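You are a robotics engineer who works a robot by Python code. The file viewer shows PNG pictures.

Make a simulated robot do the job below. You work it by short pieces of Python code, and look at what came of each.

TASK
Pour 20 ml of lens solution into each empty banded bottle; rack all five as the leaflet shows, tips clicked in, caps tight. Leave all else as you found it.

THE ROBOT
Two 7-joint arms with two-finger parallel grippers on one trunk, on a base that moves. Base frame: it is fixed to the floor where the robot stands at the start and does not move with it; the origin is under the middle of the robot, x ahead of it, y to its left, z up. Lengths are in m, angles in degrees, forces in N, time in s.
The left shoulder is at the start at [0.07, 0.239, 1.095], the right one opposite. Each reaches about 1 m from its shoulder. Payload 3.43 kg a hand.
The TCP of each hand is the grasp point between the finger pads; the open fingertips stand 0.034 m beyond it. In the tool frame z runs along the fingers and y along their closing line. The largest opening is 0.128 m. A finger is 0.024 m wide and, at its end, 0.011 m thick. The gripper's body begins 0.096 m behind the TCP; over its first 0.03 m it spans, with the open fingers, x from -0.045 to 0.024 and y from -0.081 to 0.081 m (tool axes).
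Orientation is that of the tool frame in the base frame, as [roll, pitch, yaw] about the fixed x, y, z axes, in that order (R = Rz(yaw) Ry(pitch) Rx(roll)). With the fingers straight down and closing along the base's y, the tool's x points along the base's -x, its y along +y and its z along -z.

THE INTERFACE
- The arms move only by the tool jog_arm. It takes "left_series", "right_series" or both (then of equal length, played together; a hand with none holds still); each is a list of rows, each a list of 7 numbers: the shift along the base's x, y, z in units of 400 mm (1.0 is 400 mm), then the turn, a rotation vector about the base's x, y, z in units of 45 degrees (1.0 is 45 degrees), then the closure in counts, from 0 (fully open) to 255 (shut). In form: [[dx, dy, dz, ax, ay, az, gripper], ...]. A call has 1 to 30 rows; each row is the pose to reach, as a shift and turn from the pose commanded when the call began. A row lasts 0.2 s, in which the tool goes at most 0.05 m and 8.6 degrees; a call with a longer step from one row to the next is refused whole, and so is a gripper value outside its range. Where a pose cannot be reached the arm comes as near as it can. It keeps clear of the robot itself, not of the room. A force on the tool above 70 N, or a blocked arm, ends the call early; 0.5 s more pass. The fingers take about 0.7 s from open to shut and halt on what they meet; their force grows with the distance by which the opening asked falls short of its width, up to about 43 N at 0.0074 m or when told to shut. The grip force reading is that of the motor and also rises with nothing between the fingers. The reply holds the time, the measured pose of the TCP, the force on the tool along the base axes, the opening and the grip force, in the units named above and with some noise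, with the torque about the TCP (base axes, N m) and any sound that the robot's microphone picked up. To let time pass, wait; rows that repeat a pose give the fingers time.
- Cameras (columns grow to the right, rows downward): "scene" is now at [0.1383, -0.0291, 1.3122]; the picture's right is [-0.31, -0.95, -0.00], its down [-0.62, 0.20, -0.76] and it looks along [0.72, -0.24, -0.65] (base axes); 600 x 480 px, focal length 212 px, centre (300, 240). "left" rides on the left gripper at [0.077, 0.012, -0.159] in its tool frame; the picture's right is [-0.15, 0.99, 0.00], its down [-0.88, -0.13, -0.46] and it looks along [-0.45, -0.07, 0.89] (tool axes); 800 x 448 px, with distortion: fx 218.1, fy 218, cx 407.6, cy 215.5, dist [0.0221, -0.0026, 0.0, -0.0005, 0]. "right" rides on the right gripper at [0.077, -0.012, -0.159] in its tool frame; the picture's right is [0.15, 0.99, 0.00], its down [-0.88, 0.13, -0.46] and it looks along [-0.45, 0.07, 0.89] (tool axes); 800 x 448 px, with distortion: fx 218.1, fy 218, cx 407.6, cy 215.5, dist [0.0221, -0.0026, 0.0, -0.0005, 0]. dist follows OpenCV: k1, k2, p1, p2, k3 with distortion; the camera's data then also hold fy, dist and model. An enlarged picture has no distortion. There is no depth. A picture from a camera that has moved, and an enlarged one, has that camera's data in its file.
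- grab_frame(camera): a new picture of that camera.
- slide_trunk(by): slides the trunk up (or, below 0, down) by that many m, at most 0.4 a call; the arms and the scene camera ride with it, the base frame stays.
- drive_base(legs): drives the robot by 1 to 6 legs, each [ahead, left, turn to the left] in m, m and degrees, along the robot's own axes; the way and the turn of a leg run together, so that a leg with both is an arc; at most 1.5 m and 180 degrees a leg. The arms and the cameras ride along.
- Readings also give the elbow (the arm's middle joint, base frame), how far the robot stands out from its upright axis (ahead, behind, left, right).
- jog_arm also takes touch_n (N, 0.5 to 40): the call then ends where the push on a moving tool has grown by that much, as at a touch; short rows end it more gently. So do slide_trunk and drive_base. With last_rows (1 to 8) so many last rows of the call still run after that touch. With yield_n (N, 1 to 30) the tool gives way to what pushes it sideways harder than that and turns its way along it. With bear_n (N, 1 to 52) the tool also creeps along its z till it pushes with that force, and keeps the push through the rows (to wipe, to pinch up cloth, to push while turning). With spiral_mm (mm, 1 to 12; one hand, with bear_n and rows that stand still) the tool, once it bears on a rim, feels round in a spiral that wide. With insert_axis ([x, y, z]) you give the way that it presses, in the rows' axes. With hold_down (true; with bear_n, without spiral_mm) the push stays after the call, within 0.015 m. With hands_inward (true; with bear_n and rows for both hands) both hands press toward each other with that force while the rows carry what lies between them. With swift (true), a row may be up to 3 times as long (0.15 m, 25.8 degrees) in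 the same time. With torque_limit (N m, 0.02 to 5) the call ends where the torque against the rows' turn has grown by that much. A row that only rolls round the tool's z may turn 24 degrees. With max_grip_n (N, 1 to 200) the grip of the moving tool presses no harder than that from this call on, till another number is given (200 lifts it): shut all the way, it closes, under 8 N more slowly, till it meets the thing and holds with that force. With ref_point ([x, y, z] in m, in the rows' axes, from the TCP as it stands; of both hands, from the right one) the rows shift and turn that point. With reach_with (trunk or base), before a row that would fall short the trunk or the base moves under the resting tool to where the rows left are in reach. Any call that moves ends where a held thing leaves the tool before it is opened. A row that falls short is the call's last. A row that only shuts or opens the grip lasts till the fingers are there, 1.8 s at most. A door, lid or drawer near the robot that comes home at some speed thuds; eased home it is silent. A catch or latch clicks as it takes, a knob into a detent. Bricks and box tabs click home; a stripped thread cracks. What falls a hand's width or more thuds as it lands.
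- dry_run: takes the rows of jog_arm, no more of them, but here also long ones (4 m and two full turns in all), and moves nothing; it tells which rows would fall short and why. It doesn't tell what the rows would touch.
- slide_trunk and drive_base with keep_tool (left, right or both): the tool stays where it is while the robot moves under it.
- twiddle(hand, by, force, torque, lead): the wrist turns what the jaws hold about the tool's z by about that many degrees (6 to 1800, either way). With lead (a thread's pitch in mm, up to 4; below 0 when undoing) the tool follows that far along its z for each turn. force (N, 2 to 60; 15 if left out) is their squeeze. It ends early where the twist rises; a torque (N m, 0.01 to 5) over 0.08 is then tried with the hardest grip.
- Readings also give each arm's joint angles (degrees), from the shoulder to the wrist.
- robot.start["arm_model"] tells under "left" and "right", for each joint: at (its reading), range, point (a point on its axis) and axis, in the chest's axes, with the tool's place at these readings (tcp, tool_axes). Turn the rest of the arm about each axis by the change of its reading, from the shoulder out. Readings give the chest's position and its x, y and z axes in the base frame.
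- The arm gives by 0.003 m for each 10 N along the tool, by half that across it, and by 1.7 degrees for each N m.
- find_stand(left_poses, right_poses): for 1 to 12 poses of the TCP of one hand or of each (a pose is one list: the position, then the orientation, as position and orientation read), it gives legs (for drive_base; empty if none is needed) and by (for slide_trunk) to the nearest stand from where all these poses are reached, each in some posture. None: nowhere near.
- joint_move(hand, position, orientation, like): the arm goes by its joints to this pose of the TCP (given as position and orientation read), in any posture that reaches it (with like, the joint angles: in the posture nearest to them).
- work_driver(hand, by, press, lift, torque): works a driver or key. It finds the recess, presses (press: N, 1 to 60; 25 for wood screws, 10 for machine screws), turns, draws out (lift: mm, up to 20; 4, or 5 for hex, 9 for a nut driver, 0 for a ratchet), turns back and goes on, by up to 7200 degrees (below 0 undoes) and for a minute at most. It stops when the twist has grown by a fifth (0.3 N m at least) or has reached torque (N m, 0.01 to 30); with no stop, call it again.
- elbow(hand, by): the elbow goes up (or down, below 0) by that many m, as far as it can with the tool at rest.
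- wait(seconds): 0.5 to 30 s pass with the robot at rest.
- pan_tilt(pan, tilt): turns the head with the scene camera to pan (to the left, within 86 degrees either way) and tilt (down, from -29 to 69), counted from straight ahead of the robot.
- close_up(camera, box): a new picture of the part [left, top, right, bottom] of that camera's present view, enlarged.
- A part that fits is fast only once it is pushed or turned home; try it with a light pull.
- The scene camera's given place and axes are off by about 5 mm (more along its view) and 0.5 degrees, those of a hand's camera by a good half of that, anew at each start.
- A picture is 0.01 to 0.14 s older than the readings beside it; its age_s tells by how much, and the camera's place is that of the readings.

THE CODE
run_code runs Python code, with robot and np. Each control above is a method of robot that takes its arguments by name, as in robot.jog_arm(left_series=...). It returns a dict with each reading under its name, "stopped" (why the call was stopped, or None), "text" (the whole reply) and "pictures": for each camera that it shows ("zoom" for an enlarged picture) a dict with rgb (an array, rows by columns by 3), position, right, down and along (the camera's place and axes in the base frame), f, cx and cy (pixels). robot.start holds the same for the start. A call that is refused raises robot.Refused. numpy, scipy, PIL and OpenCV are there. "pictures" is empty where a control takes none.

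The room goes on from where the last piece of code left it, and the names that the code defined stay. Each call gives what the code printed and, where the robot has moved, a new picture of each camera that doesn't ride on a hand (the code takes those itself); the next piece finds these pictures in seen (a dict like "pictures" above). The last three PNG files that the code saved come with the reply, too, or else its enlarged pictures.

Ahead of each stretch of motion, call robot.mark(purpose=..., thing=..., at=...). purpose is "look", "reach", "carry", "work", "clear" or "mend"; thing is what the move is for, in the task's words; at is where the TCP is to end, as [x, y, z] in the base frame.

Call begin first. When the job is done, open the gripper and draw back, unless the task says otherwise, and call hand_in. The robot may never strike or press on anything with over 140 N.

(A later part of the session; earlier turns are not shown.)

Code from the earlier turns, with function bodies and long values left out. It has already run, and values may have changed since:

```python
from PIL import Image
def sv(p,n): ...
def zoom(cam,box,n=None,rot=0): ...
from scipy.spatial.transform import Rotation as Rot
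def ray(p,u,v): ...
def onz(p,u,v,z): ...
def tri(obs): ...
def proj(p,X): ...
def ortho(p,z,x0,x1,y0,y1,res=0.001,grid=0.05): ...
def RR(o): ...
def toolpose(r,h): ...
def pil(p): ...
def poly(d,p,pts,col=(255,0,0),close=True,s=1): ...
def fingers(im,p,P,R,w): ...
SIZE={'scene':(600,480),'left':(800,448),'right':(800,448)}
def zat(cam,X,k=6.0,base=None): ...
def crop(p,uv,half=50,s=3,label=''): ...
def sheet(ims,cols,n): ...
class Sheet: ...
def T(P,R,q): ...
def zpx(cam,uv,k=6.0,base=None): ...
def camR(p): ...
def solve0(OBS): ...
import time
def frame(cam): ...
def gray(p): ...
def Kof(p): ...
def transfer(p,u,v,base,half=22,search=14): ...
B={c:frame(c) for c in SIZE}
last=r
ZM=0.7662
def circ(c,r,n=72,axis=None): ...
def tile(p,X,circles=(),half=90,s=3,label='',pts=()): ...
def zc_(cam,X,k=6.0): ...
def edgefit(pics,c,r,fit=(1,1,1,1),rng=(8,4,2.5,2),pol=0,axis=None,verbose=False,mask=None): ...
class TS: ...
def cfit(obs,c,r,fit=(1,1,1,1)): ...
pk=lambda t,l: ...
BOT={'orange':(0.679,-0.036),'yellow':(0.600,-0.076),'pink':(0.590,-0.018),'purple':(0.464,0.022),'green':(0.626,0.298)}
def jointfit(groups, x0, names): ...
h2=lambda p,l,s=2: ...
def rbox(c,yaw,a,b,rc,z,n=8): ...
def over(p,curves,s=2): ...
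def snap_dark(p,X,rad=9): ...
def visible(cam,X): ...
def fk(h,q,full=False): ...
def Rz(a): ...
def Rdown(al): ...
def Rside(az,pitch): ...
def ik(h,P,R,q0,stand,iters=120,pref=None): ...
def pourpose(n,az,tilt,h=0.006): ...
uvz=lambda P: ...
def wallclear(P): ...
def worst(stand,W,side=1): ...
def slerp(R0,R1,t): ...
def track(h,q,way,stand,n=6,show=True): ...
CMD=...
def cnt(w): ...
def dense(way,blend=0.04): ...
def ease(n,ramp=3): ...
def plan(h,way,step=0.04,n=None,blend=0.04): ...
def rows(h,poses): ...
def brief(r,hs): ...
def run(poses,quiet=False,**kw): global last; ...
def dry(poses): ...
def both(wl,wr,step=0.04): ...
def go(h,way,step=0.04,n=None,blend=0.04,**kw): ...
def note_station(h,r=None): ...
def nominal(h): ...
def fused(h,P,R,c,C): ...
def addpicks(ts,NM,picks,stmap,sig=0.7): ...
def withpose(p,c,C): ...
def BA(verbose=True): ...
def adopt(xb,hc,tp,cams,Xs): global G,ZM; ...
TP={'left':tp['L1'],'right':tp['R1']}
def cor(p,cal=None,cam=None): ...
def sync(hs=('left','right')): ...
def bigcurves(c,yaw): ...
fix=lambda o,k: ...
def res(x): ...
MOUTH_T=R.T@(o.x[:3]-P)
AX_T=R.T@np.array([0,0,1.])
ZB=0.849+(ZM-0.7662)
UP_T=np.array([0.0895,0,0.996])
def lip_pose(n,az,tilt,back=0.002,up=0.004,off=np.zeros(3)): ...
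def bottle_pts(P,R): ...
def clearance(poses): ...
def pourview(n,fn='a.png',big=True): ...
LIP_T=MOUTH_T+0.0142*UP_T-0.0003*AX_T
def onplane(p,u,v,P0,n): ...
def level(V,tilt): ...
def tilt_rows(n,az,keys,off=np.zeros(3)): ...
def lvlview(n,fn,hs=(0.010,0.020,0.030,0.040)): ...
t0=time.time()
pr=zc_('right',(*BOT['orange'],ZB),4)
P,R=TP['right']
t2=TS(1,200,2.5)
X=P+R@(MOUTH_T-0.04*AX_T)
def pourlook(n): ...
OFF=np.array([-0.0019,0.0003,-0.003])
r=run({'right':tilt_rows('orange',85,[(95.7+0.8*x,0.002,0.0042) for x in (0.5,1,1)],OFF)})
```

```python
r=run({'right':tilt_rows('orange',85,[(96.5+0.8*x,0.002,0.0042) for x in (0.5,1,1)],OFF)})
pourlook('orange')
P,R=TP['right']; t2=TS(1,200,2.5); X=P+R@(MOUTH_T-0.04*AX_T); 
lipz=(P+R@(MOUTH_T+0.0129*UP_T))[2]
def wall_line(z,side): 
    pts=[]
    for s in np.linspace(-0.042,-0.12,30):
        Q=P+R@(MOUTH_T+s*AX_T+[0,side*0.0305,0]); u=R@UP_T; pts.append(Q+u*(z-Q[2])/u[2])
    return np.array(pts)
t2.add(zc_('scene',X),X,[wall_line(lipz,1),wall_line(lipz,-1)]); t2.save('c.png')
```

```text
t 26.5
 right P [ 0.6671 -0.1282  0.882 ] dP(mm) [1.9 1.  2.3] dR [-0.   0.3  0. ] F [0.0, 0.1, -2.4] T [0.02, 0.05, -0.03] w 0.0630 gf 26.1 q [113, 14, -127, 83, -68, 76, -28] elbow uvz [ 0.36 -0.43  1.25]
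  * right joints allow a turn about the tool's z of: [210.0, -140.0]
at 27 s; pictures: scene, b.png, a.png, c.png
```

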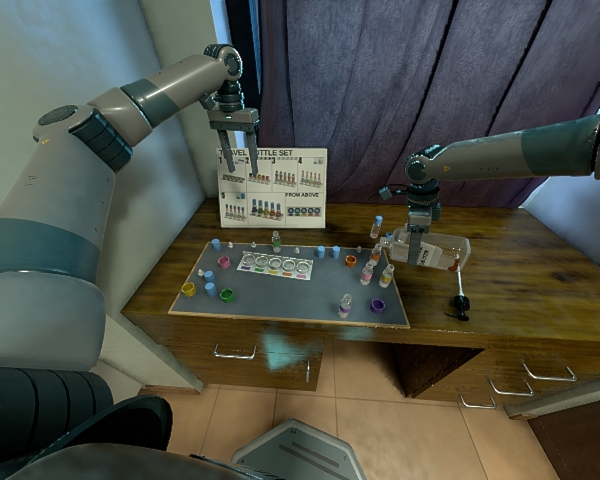

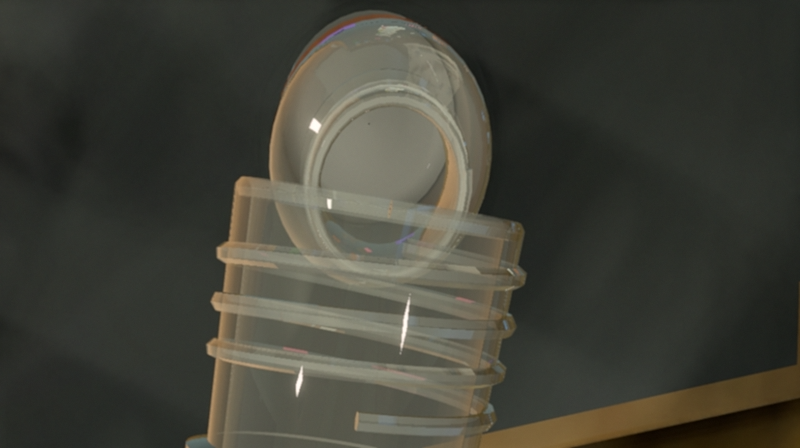

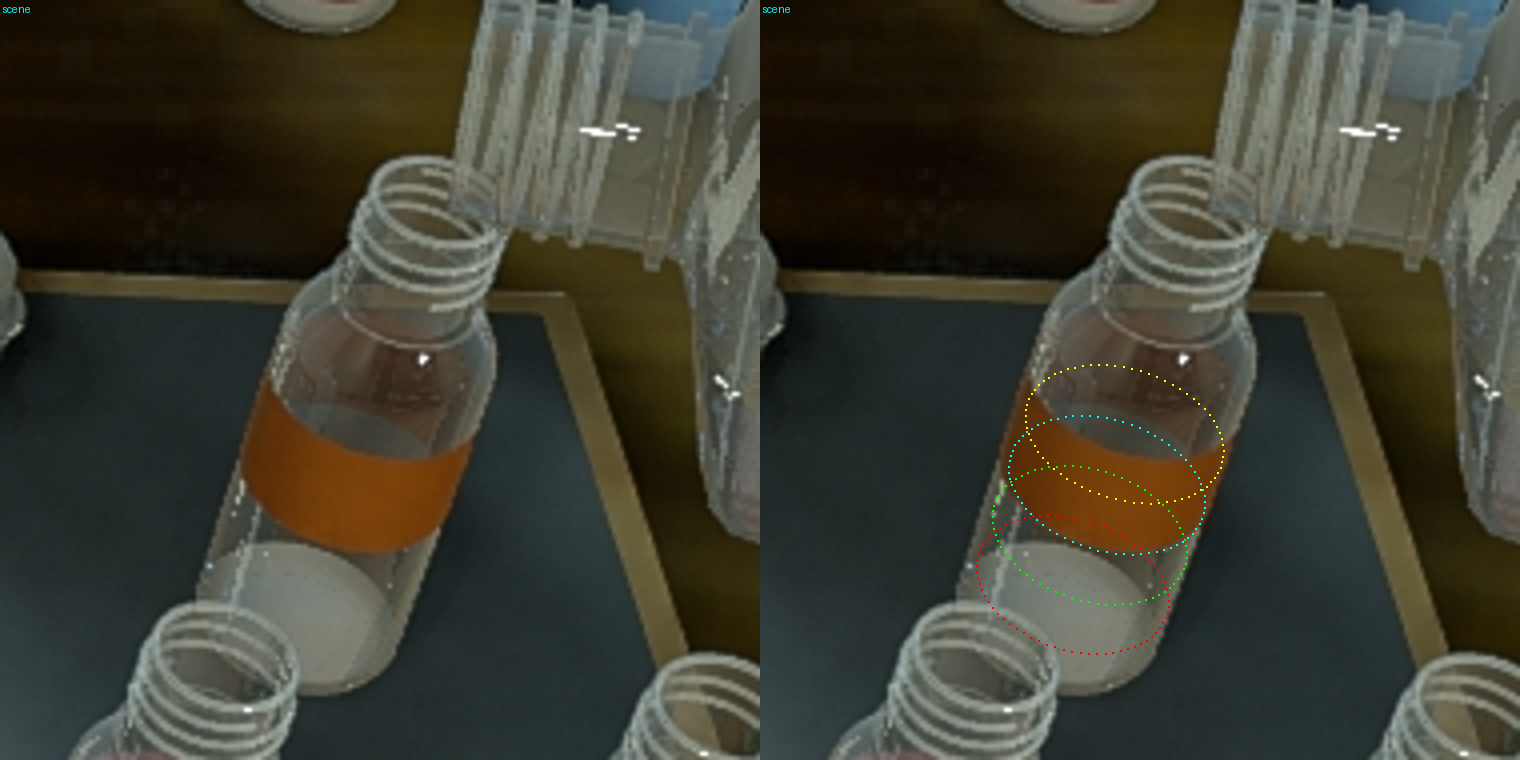

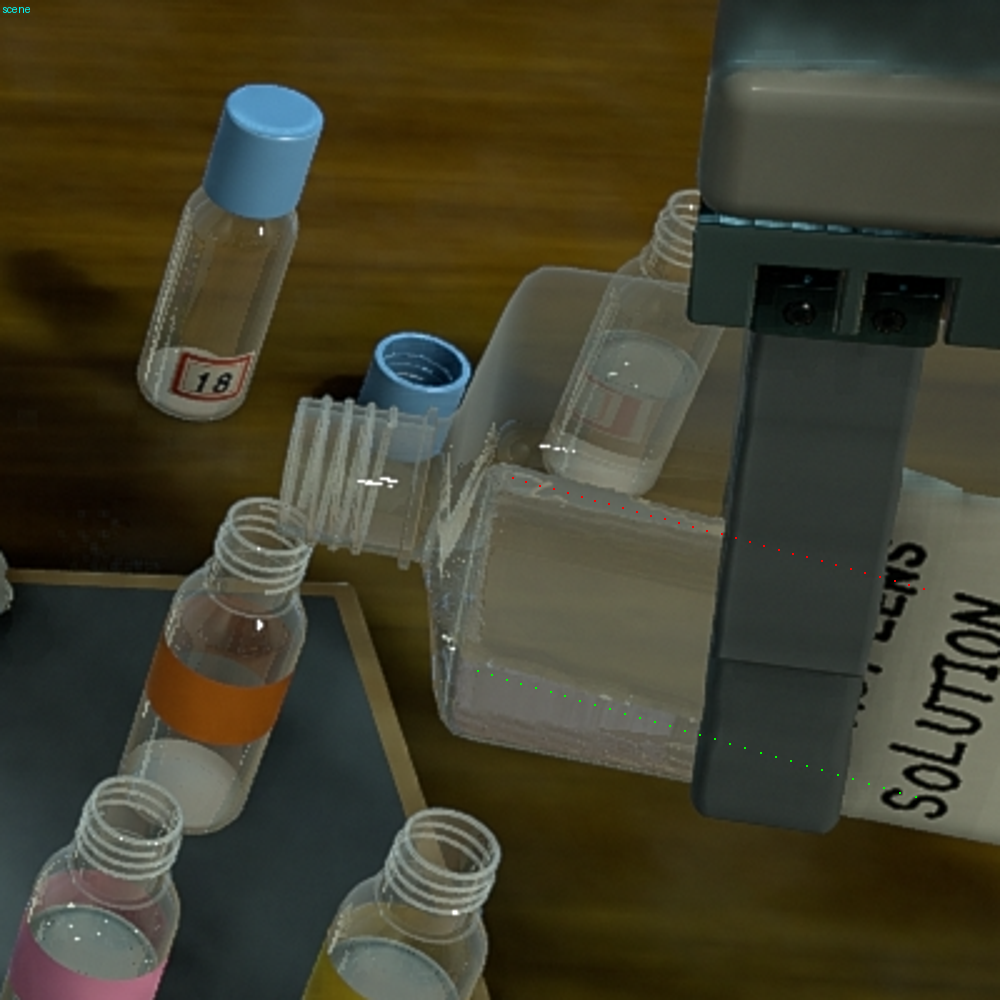

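```python
def boxat(cam,X,k):
    u,v=proj(cor(B[cam]),X); W,H=SIZE[cam]; w,h=W/k,H/k
    l=min(max(u-w/2,0),W-w); t=min(max(v-h/2,0),H-h); return [float(l),float(t),float(l+w),float(t+h)]
bs=boxat('scene',np.array([*BOT['orange'],ZM+0.05]),6); br=boxat('right',np.array([*BOT['orange'],ZB]),5)
r=run({'right':tilt_rows('orange',85,[(97.3+0.8*x,0.002+0.0012*x,0.0042) for x in (0.5,1,1,1)],OFF)},quiet=True); t1=r['t']
ps_=zoom('scene',bs); pr_=zoom('right',br)
r=run({'right':tilt_rows('orange',85,[(t,0.0032,0.0042) for t in (97.0,96.3)],OFF)}); print(t1)
ps_['cam']='scene'; X=np.array([*BOT['orange'],ZM+0.05]); t=TS(1,95,4); t.add(cor(ps_),X); t.save('c.png'); sv(pr_,'b.png'); lvlview('orange','a.png')
```

```text
t 28.8
 right P [ 0.6654 -0.132   0.8791] dP(mm) [ 0.3 -1.2  0.9] dR [-0.5  0.4  0. ] F [0.8, 0.4, -2.4] T [0.03, -0.01, 0.0] w 0.0630 gf 26.1 q [112, 15, -125, 84, -69, 76, -27] elbow uvz [ 0.36 -0.44  1.24]
  * right joints allow a turn about the tool's z of: [210.0, -140.0]
28.0
at 30 s; pictures: scene, c.png, b.png, a.png
```

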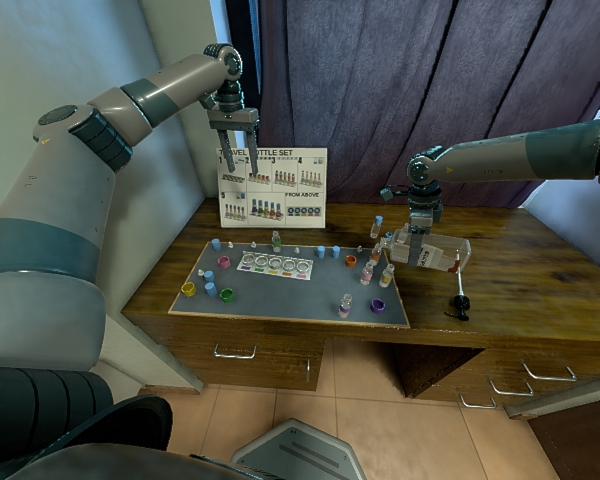

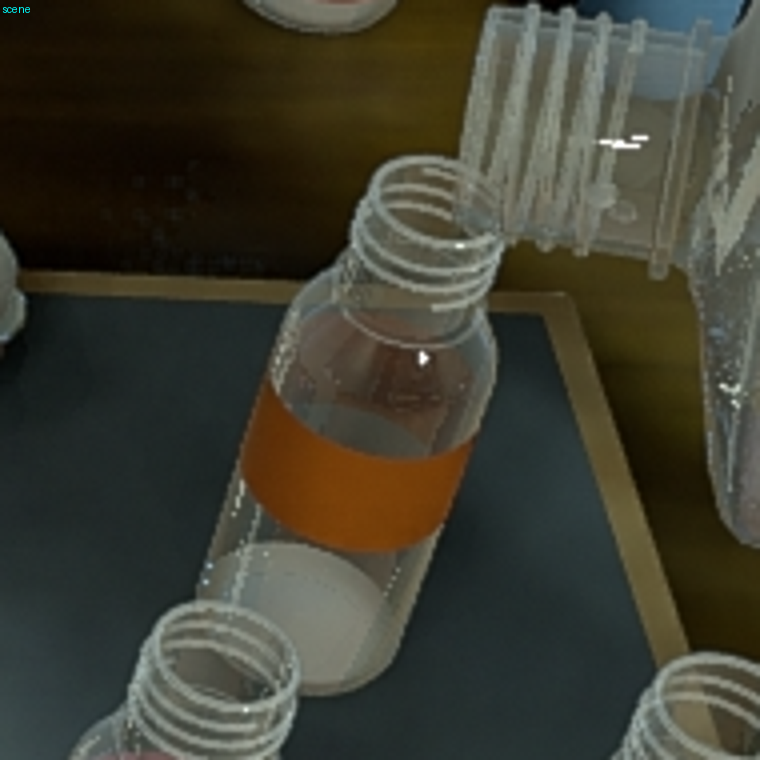

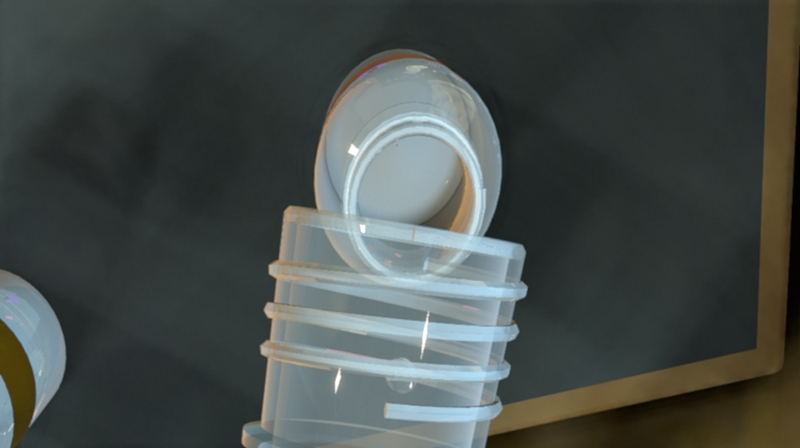

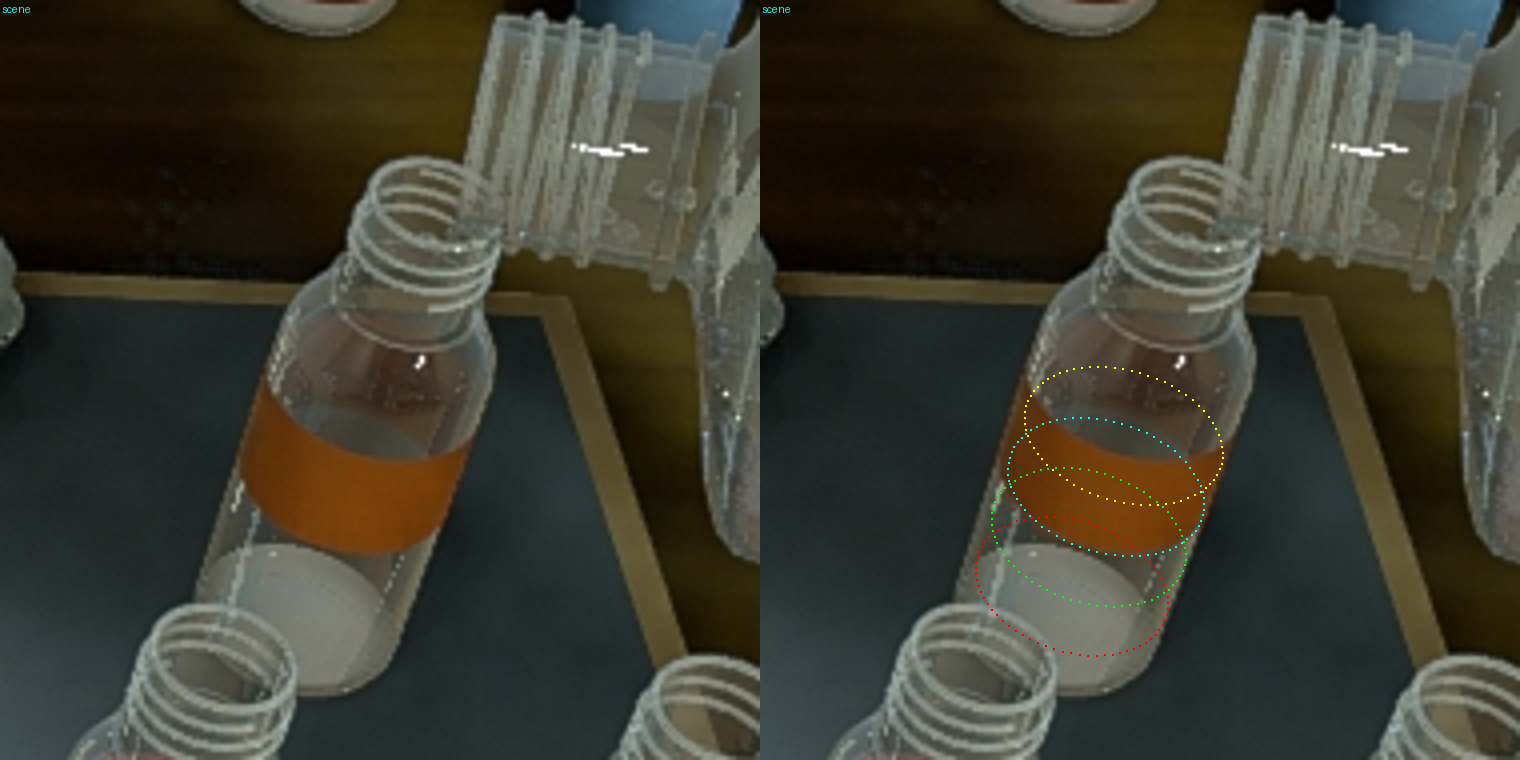

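```python
pourlook('orange')
P,R=TP['right']; t2=TS(1,200,2.5); X=P+R@(MOUTH_T-0.02*AX_T); t2.add(zc_('scene',X),X); t2.save('c.png')
pil(zc_('right',P+R@(LIP_T-0.008*AX_T),4.5)).resize((1600,896),Image.BICUBIC).save('b.png')
```

```text
at 30 s; pictures: a.png, c.png, b.png
```

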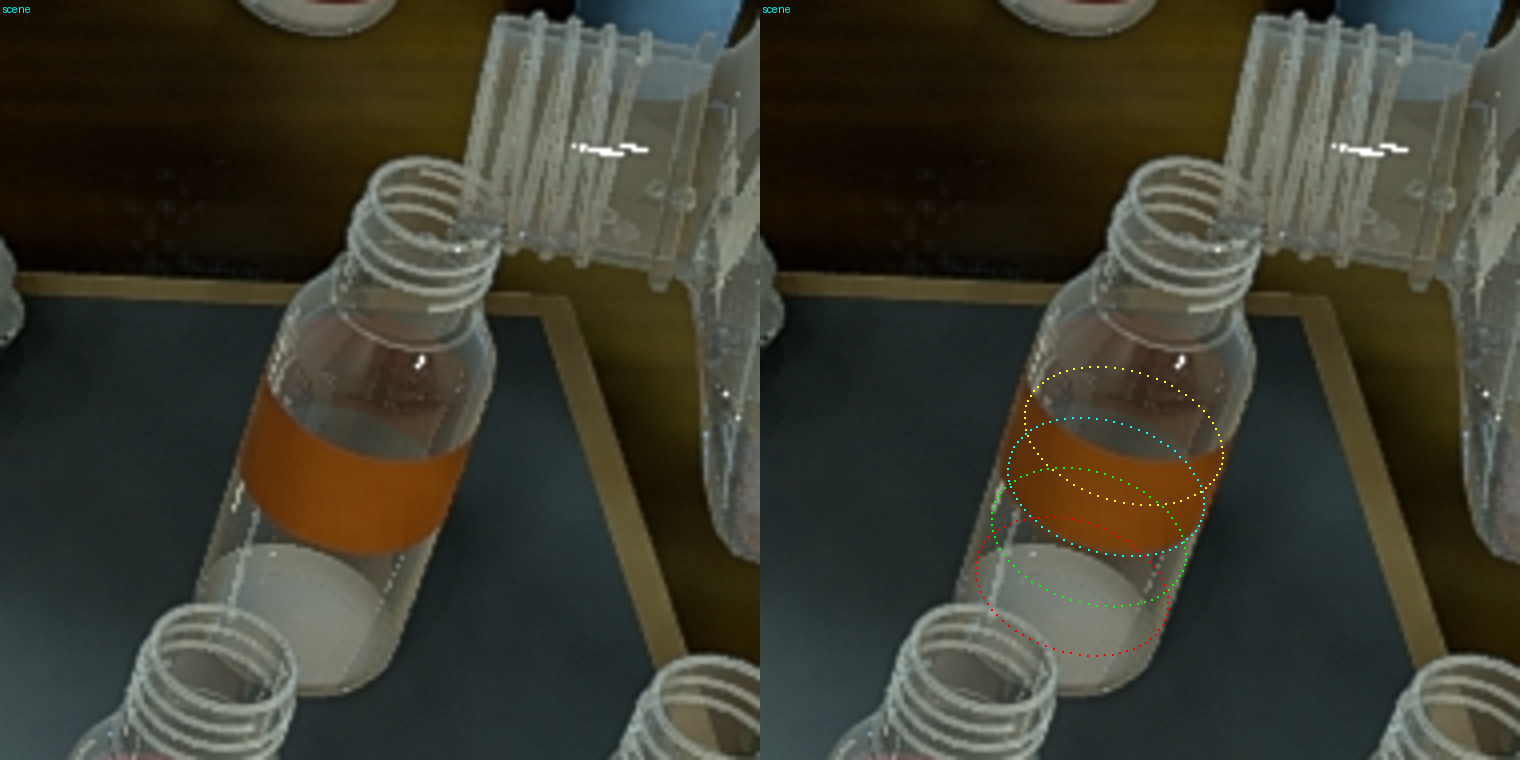

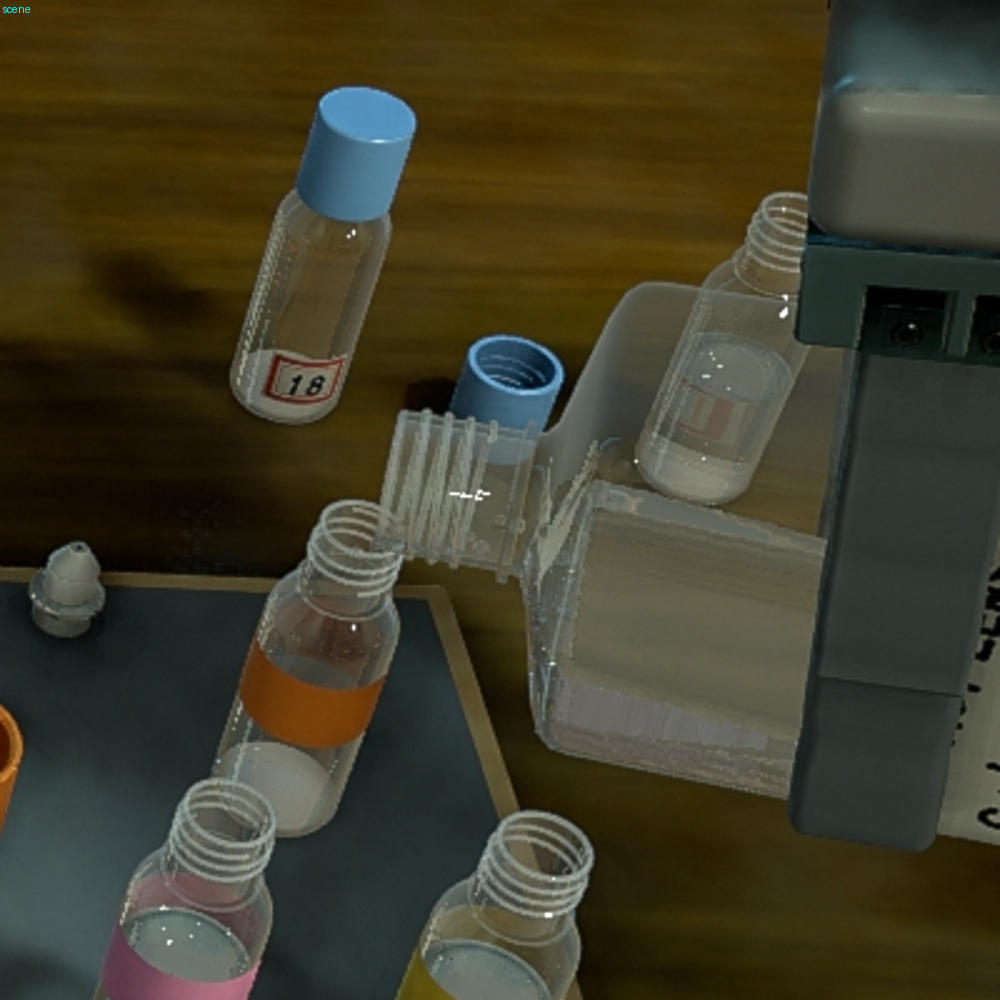

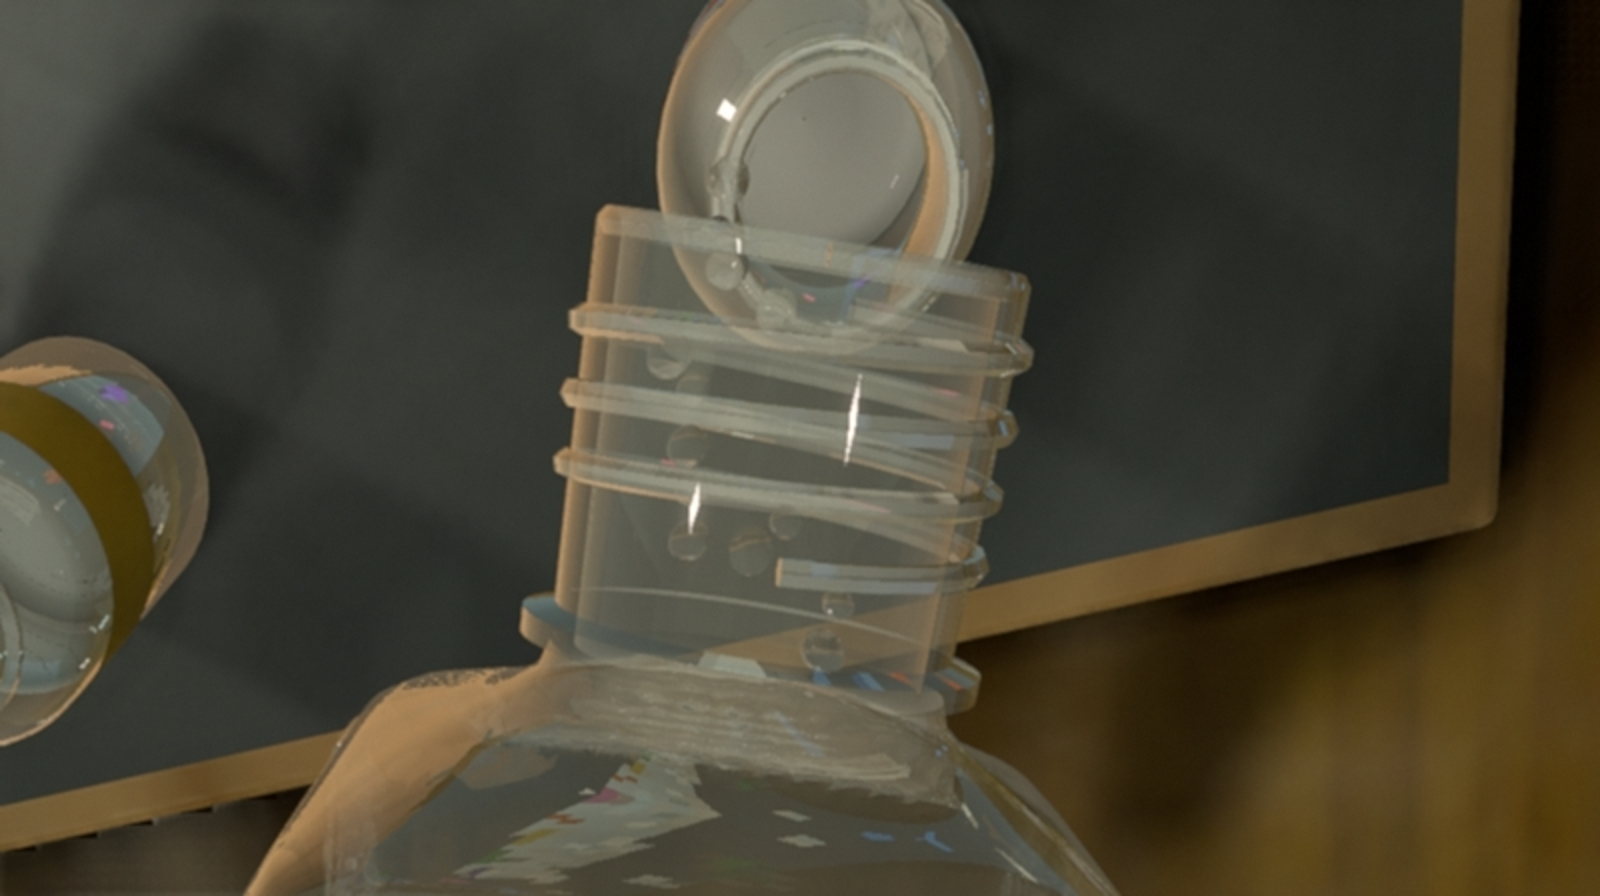

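```python
r=robot.wait(seconds=1.0); last=r
pourlook('orange')
P,R=TP['right']
pil(zc_('right',P+R@(LIP_T-0.004*AX_T),4)).resize((1600,896),Image.BICUBIC).save('b.png')
```

```text
at 31 s; pictures: scene, a.png, b.png
```

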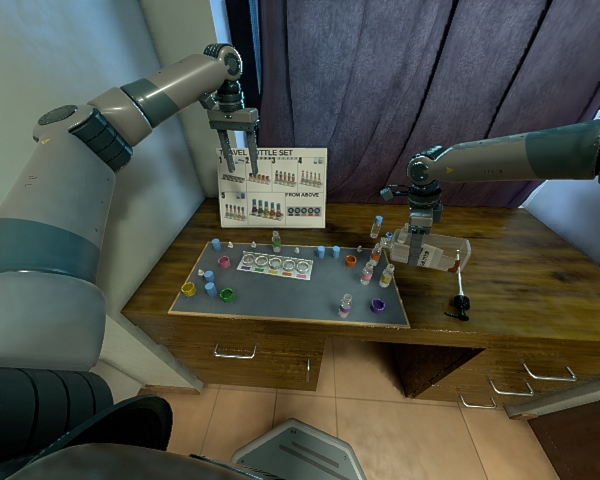

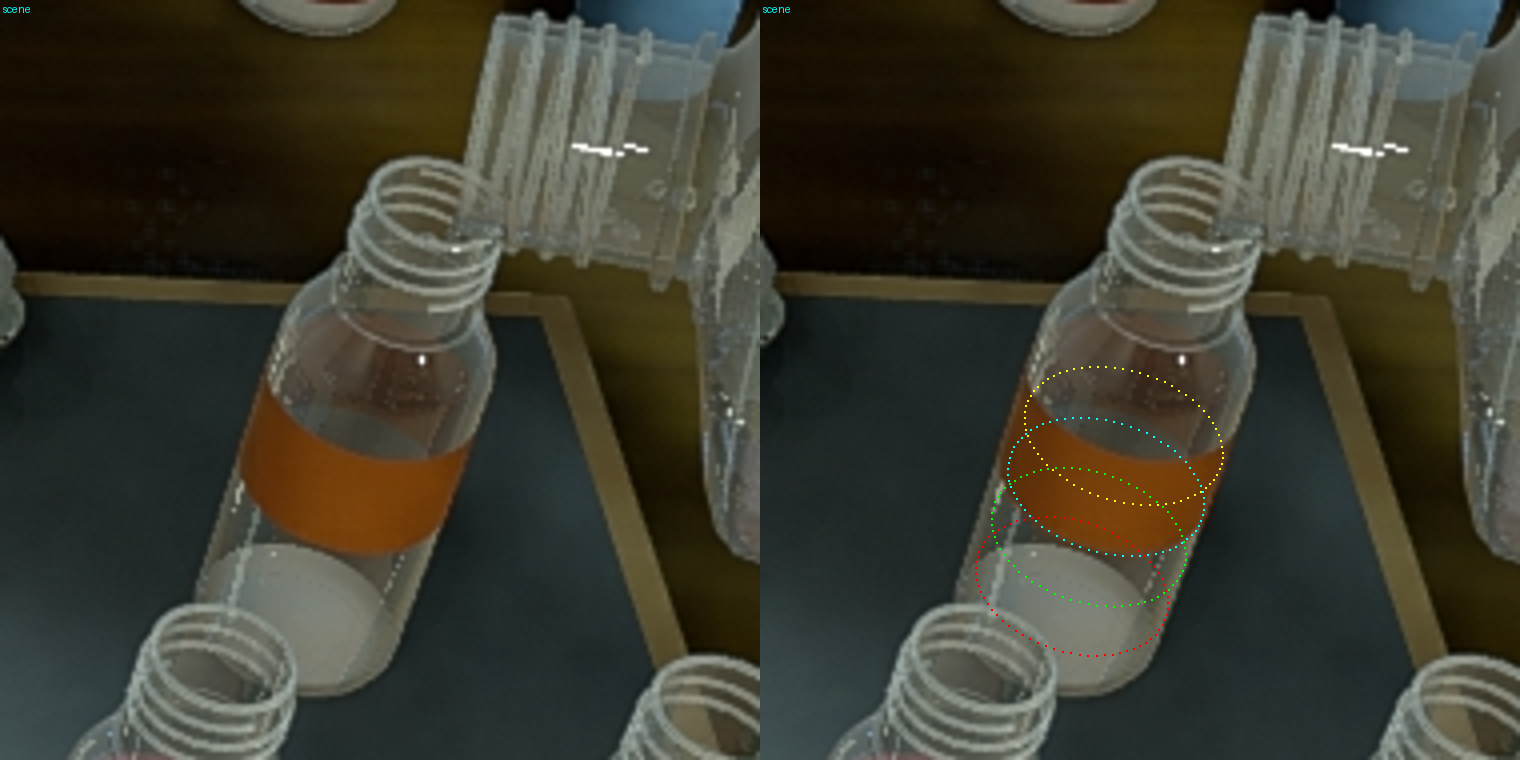

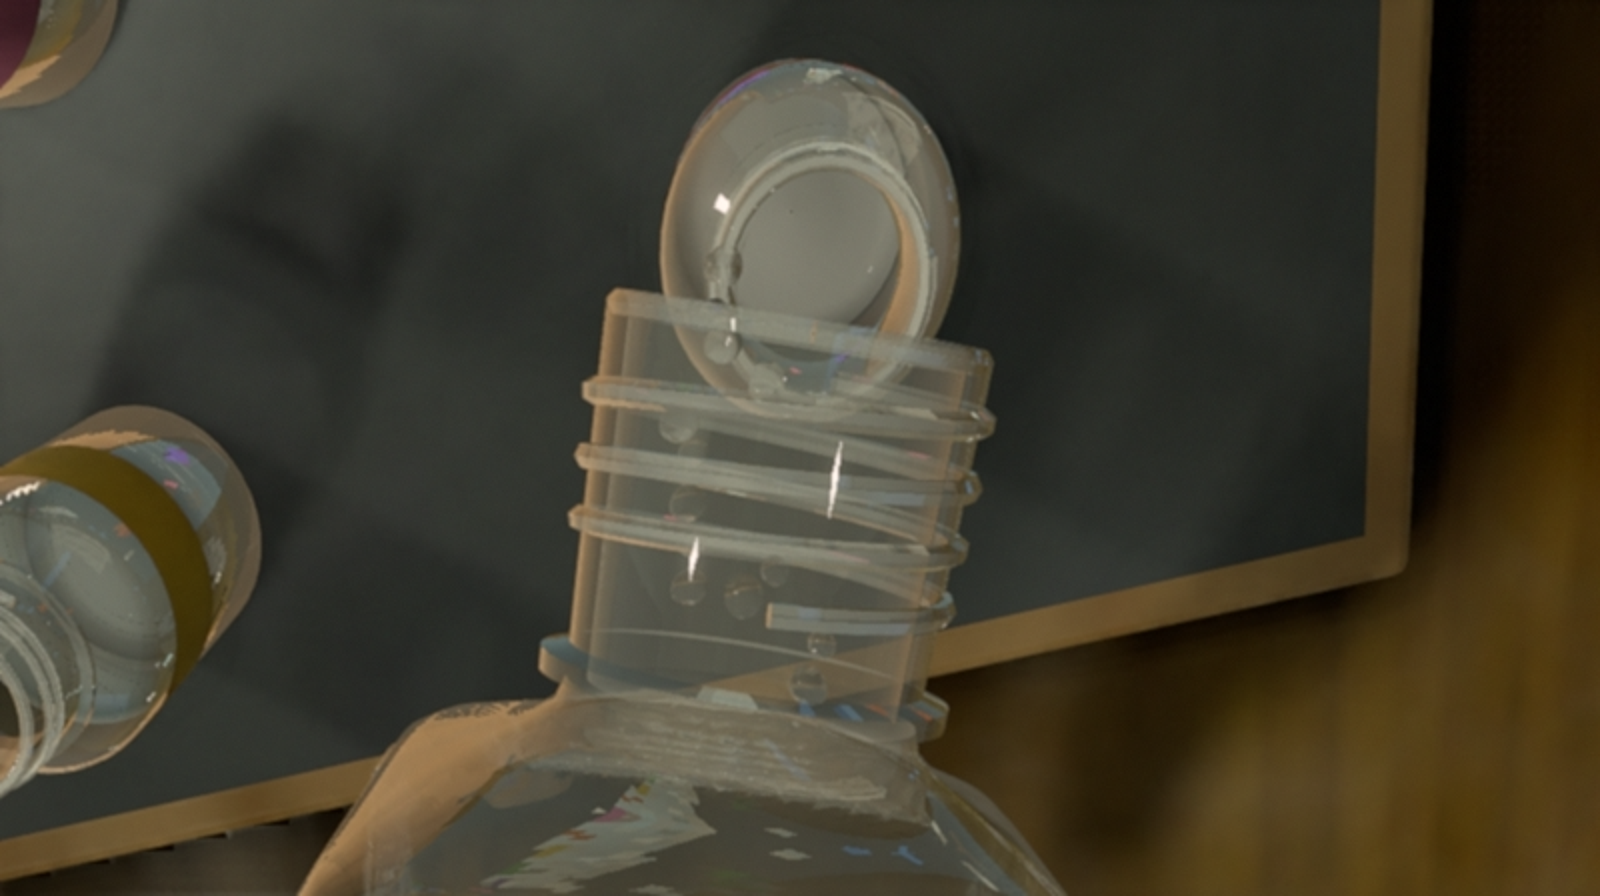

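```python
sync(['right']); P,R=TP['right']
pr=zc_('right',P+R@(LIP_T-0.004*AX_T),4); X=P+R@(LIP_T-0.01*AX_T); t=TS(1,50,10); t.add(zc_('scene',X),X,[(np.array([*BOT['orange'],ZB]),0.0088),circ(P+R@MOUTH_T,0.0142,axis=R@AX_T)]); t.save('a.png')
dr=h2(pr,[(722,265),(720,345),(765,380),(678,428),(685,502),(688,590),(744,600),(775,573),(820,645),(808,683)])
for p,u,v in dr:
    o,d=ray(p,u,v); s=np.linspace(0.15,0.2,501); Q=(o+s[:,None]*d-P)@R-MOUTH_T; rad=np.linalg.norm(Q-np.outer(Q@AX_T,AX_T),axis=1); k=np.where((rad<0.0115)&(Q@UP_T>0))[0]
    if len(k): k=k[-1]; W=o+s[k]*d; print('along %.1f lateral %.1f'%(Q[k]@AX_T*1000,Q[k,1]*1000),'in tile',((proj(t.t[0][0],W)-t.t[0][1:3]+0.5)*10).round(0))
X=np.array([*BOT['orange'],ZM+0.04]); pil(zc_('left',X,6)).resize((1600,896),Image.BICUBIC).save('b.png')
```

```text
right TP [ 0.6652 -0.131   0.8792] minus cmd mm [ 0.1 -0.2  1.1] deg [-0.39  0.34  0.01]
along 3.6 lateral -6.4 in tile [216. 455.]
along -1.5 lateral -5.7 in tile [322. 472.]
along -3.3 lateral -1.7 in tile [367. 451.]
along -7.4 lateral -8.1 in tile [443. 498.]
along -12.5 lateral -6.7 in tile [549. 518.]
along -18.9 lateral -5.4 in tile [684. 541.]
along -19.0 lateral -0.6 in tile [697. 501.]
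along -16.6 lateral 1.6 in tile [653. 463.]
along -21.2 lateral 6.3 in tile [767. 398.]
along -24.3 lateral 5.9 in tile [830. 419.]
at 31 s; pictures: a.png, b.png
```

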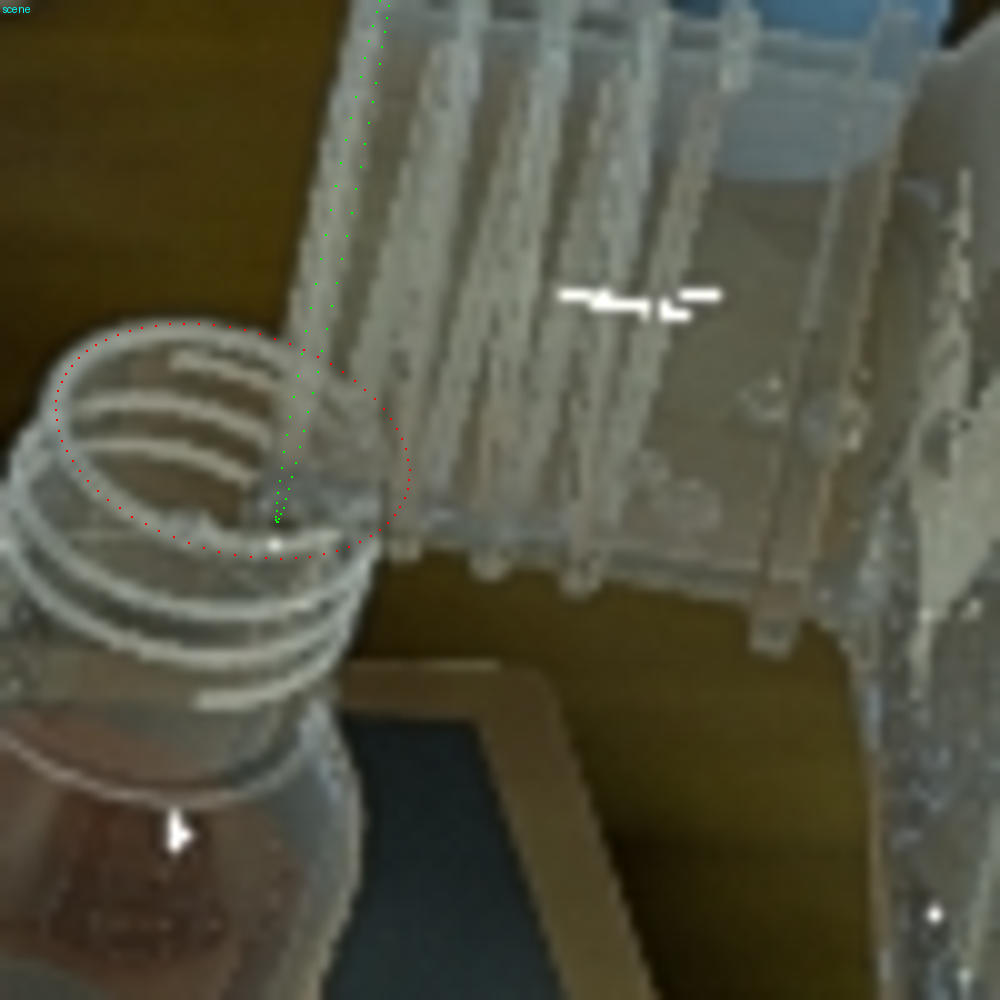

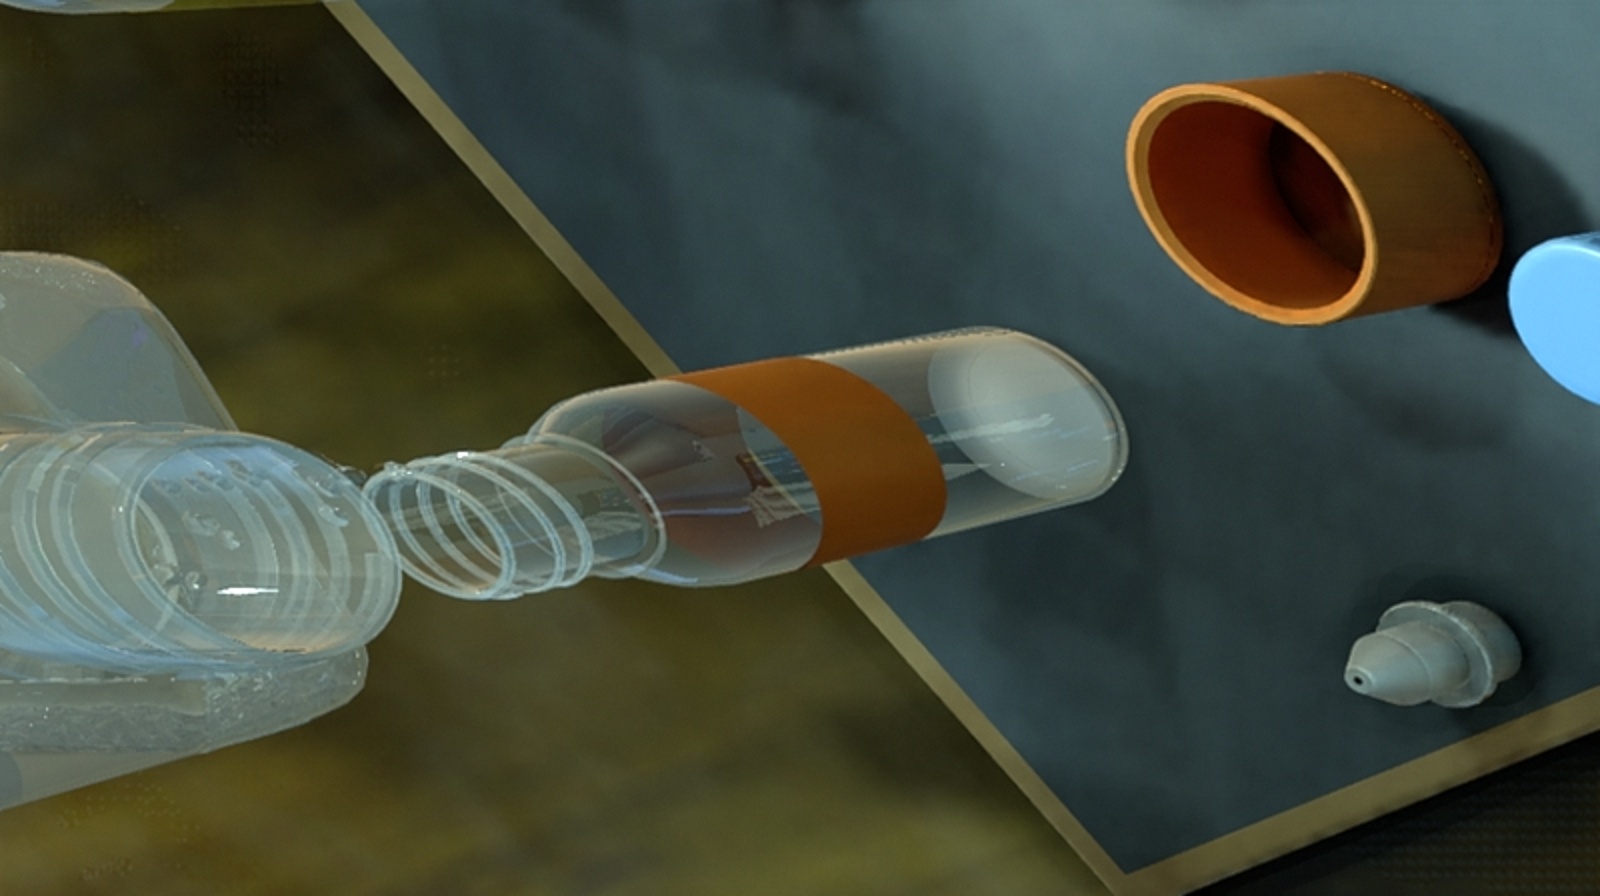

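```python
OFF=np.array([-0.0011,0.0003,-0.003])
def pulse(n,az,t0,t1,hold,t2,back=0.0025,pics=True,up=0.0042,ramp=3):
    M=np.array([*BOT[n],ZB]); bs=boxat('scene',M+[0,0,-0.033],6); br=boxat('right',M,5); bl=boxat('left',M+[0,0,-0.04],6)
    keys=[(t0+(t1-t0)*x,back,up) for x in list(np.arange(1,ramp+1)/ramp)+[1]*hold]
    r=run({'right':tilt_rows(n,az,keys,OFF)},quiet=True); ta=r['t']; da=np.degrees(Rot.from_matrix(toolpose(r,'right')[1]@CMD['right'][1].T).as_rotvec())
    if pics: ps_=zoom('scene',bs); pr_=zoom('right',br); pl_=zoom('left',bl)
    r=run({'right':tilt_rows(n,az,[(t,back,up) for t in (t1+(t2-t1)*0.6,t2)],OFF)}); print('top at',ta,da.round(2))
    if pics:
        ps_['cam']='scene'; t=TS(1,112,4); t.add(cor(ps_),M+[0,0,-0.033]); S=Image.new('RGB',(1696,896)); S.paste(t.t[0][3],(0,0)); S.paste(pil(pr_),(896,0)); S.paste(pil(pl_),(896,448)); S.save('b.png')
    robot.wait(seconds=0.5); return lvlview(n,'a.png')
pulse('orange',85,96.3,98.7,4,96.8)
```

```text
t 32.9
 right P [ 0.6674 -0.1283  0.8796] dP(mm) [1.4 1.6 0.7] dR [-0.4  0.2 -0. ] F [0.2, -0.3, -2.0] T [0.06, 0.0, 0.01] w 0.0630 gf 25.7 q [112, 15, -125, 83, -69, 77, -27] elbow uvz [ 0.36 -0.44  1.24]
  * right joints allow a turn about the tool's z of: [210.0, -140.0]
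top at 32.0 [-0.24  0.41  0.  ]
at 34 s; pictures: scene, b.png, a.png
```

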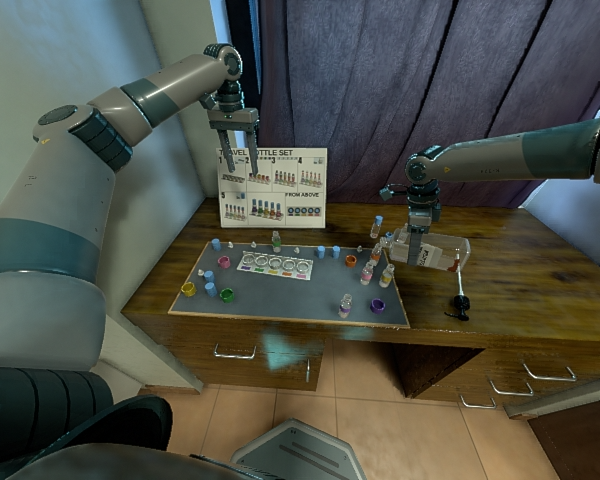

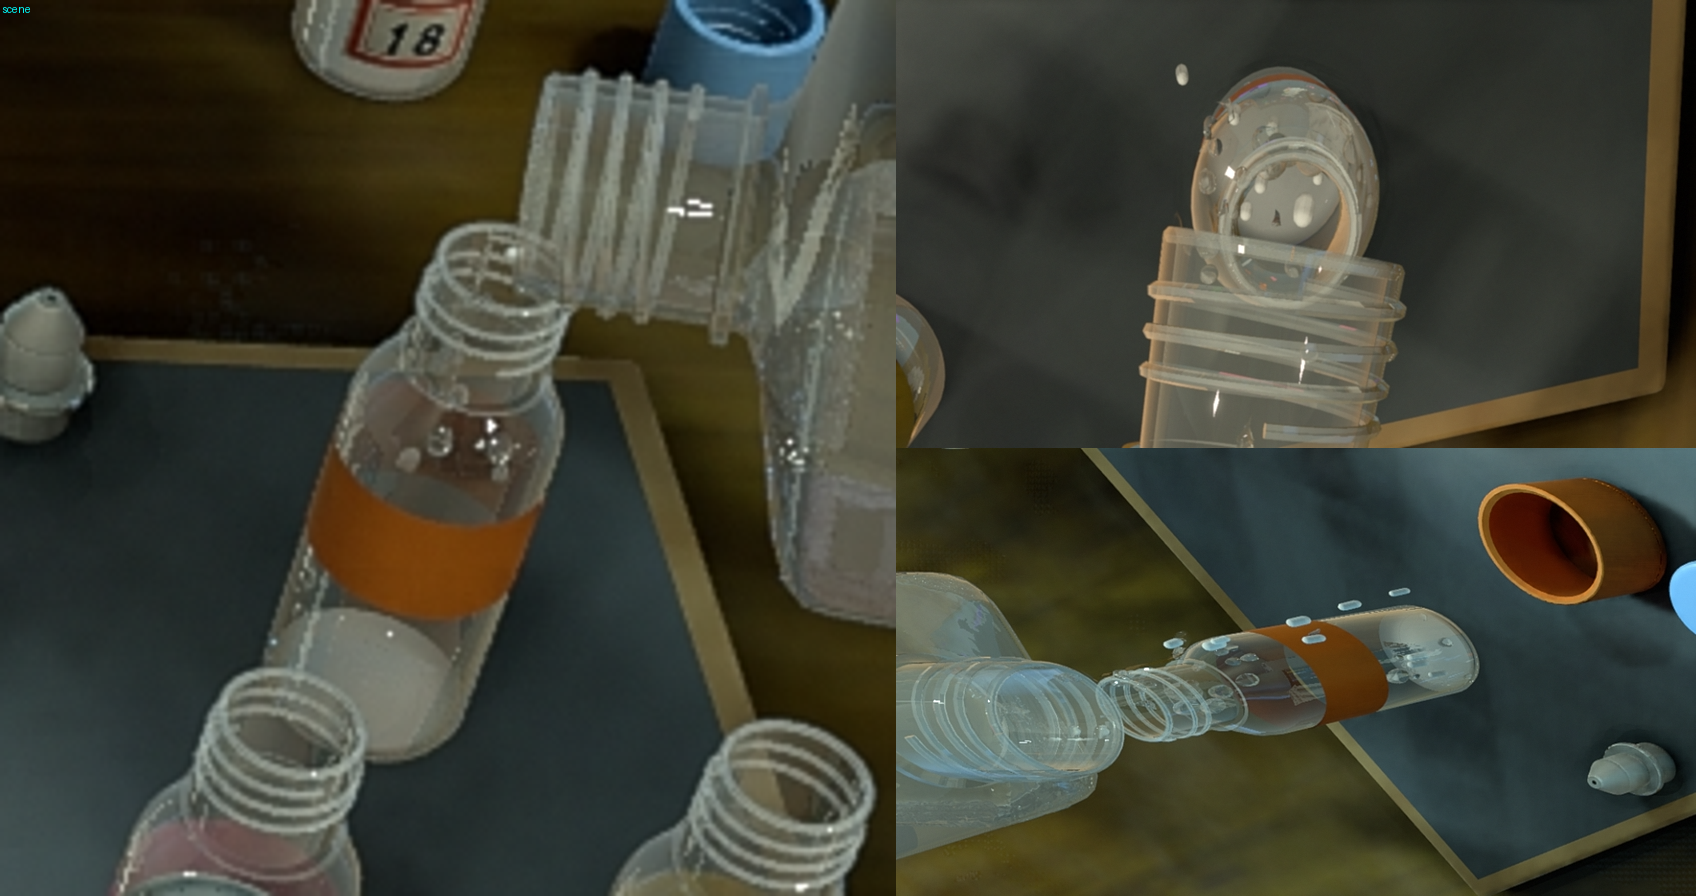

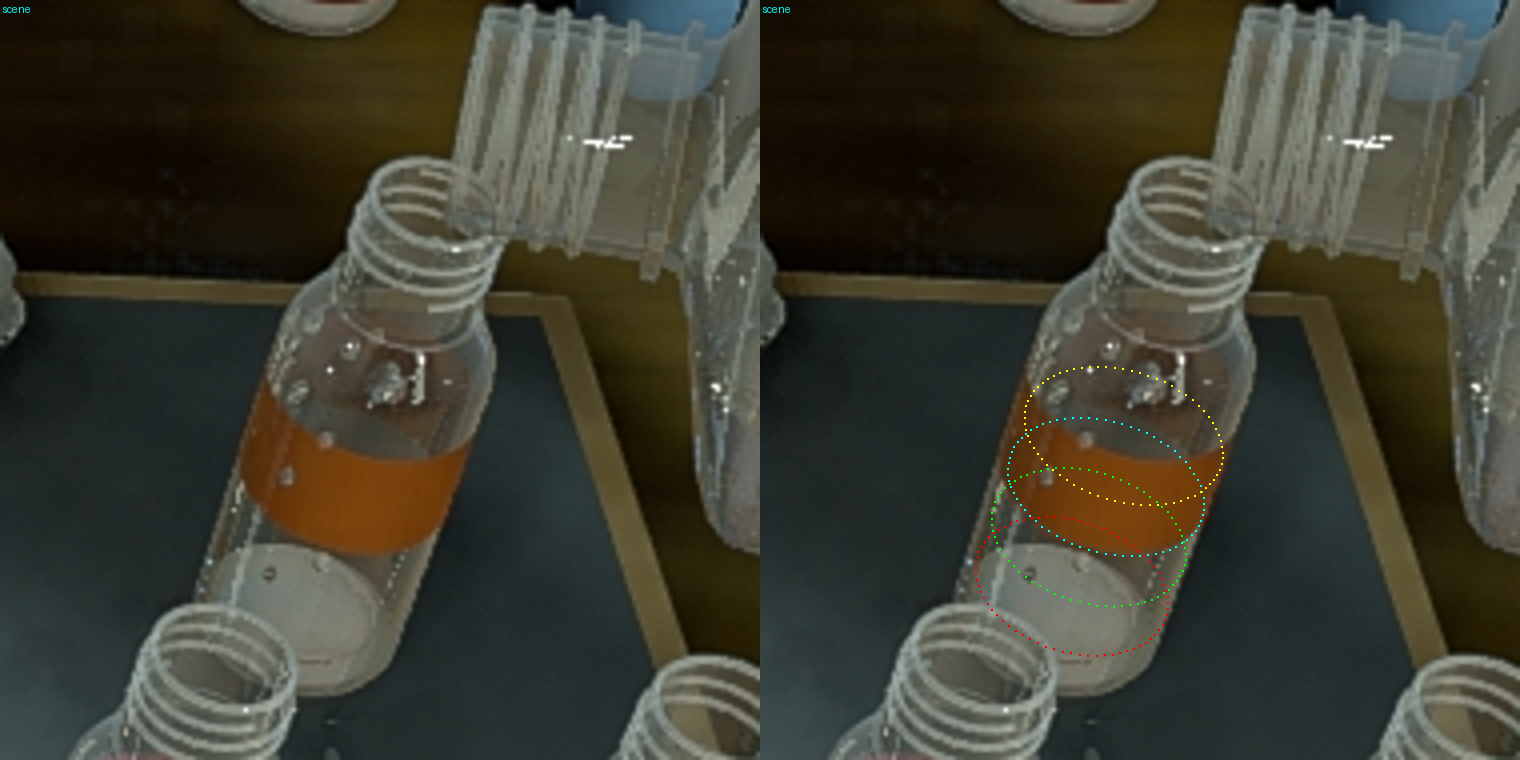

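```python
sync(['right']); P,R=TP['right']
pil(zc_('right',P+R@(LIP_T-0.008*AX_T),3.2)).resize((1600,896),Image.BICUBIC).save('a.png')
X=np.array([*BOT['orange'],ZM+0.05]); pil(zc_('left',X,6)).resize((1600,896),Image.BICUBIC).save('b.png')
X=np.array([*BOT['orange'],ZM+0.02]); t=TS(1,150,3.5); t.add(zc_('scene',X),X); t.save('c.png')
```

```text
right TP [ 0.6671 -0.1285  0.8794] minus cmd mm [1.1 1.4 0.5] deg [-0.33  0.28 -0.07]
at 35 s; pictures: a.png, b.png, c.png
```

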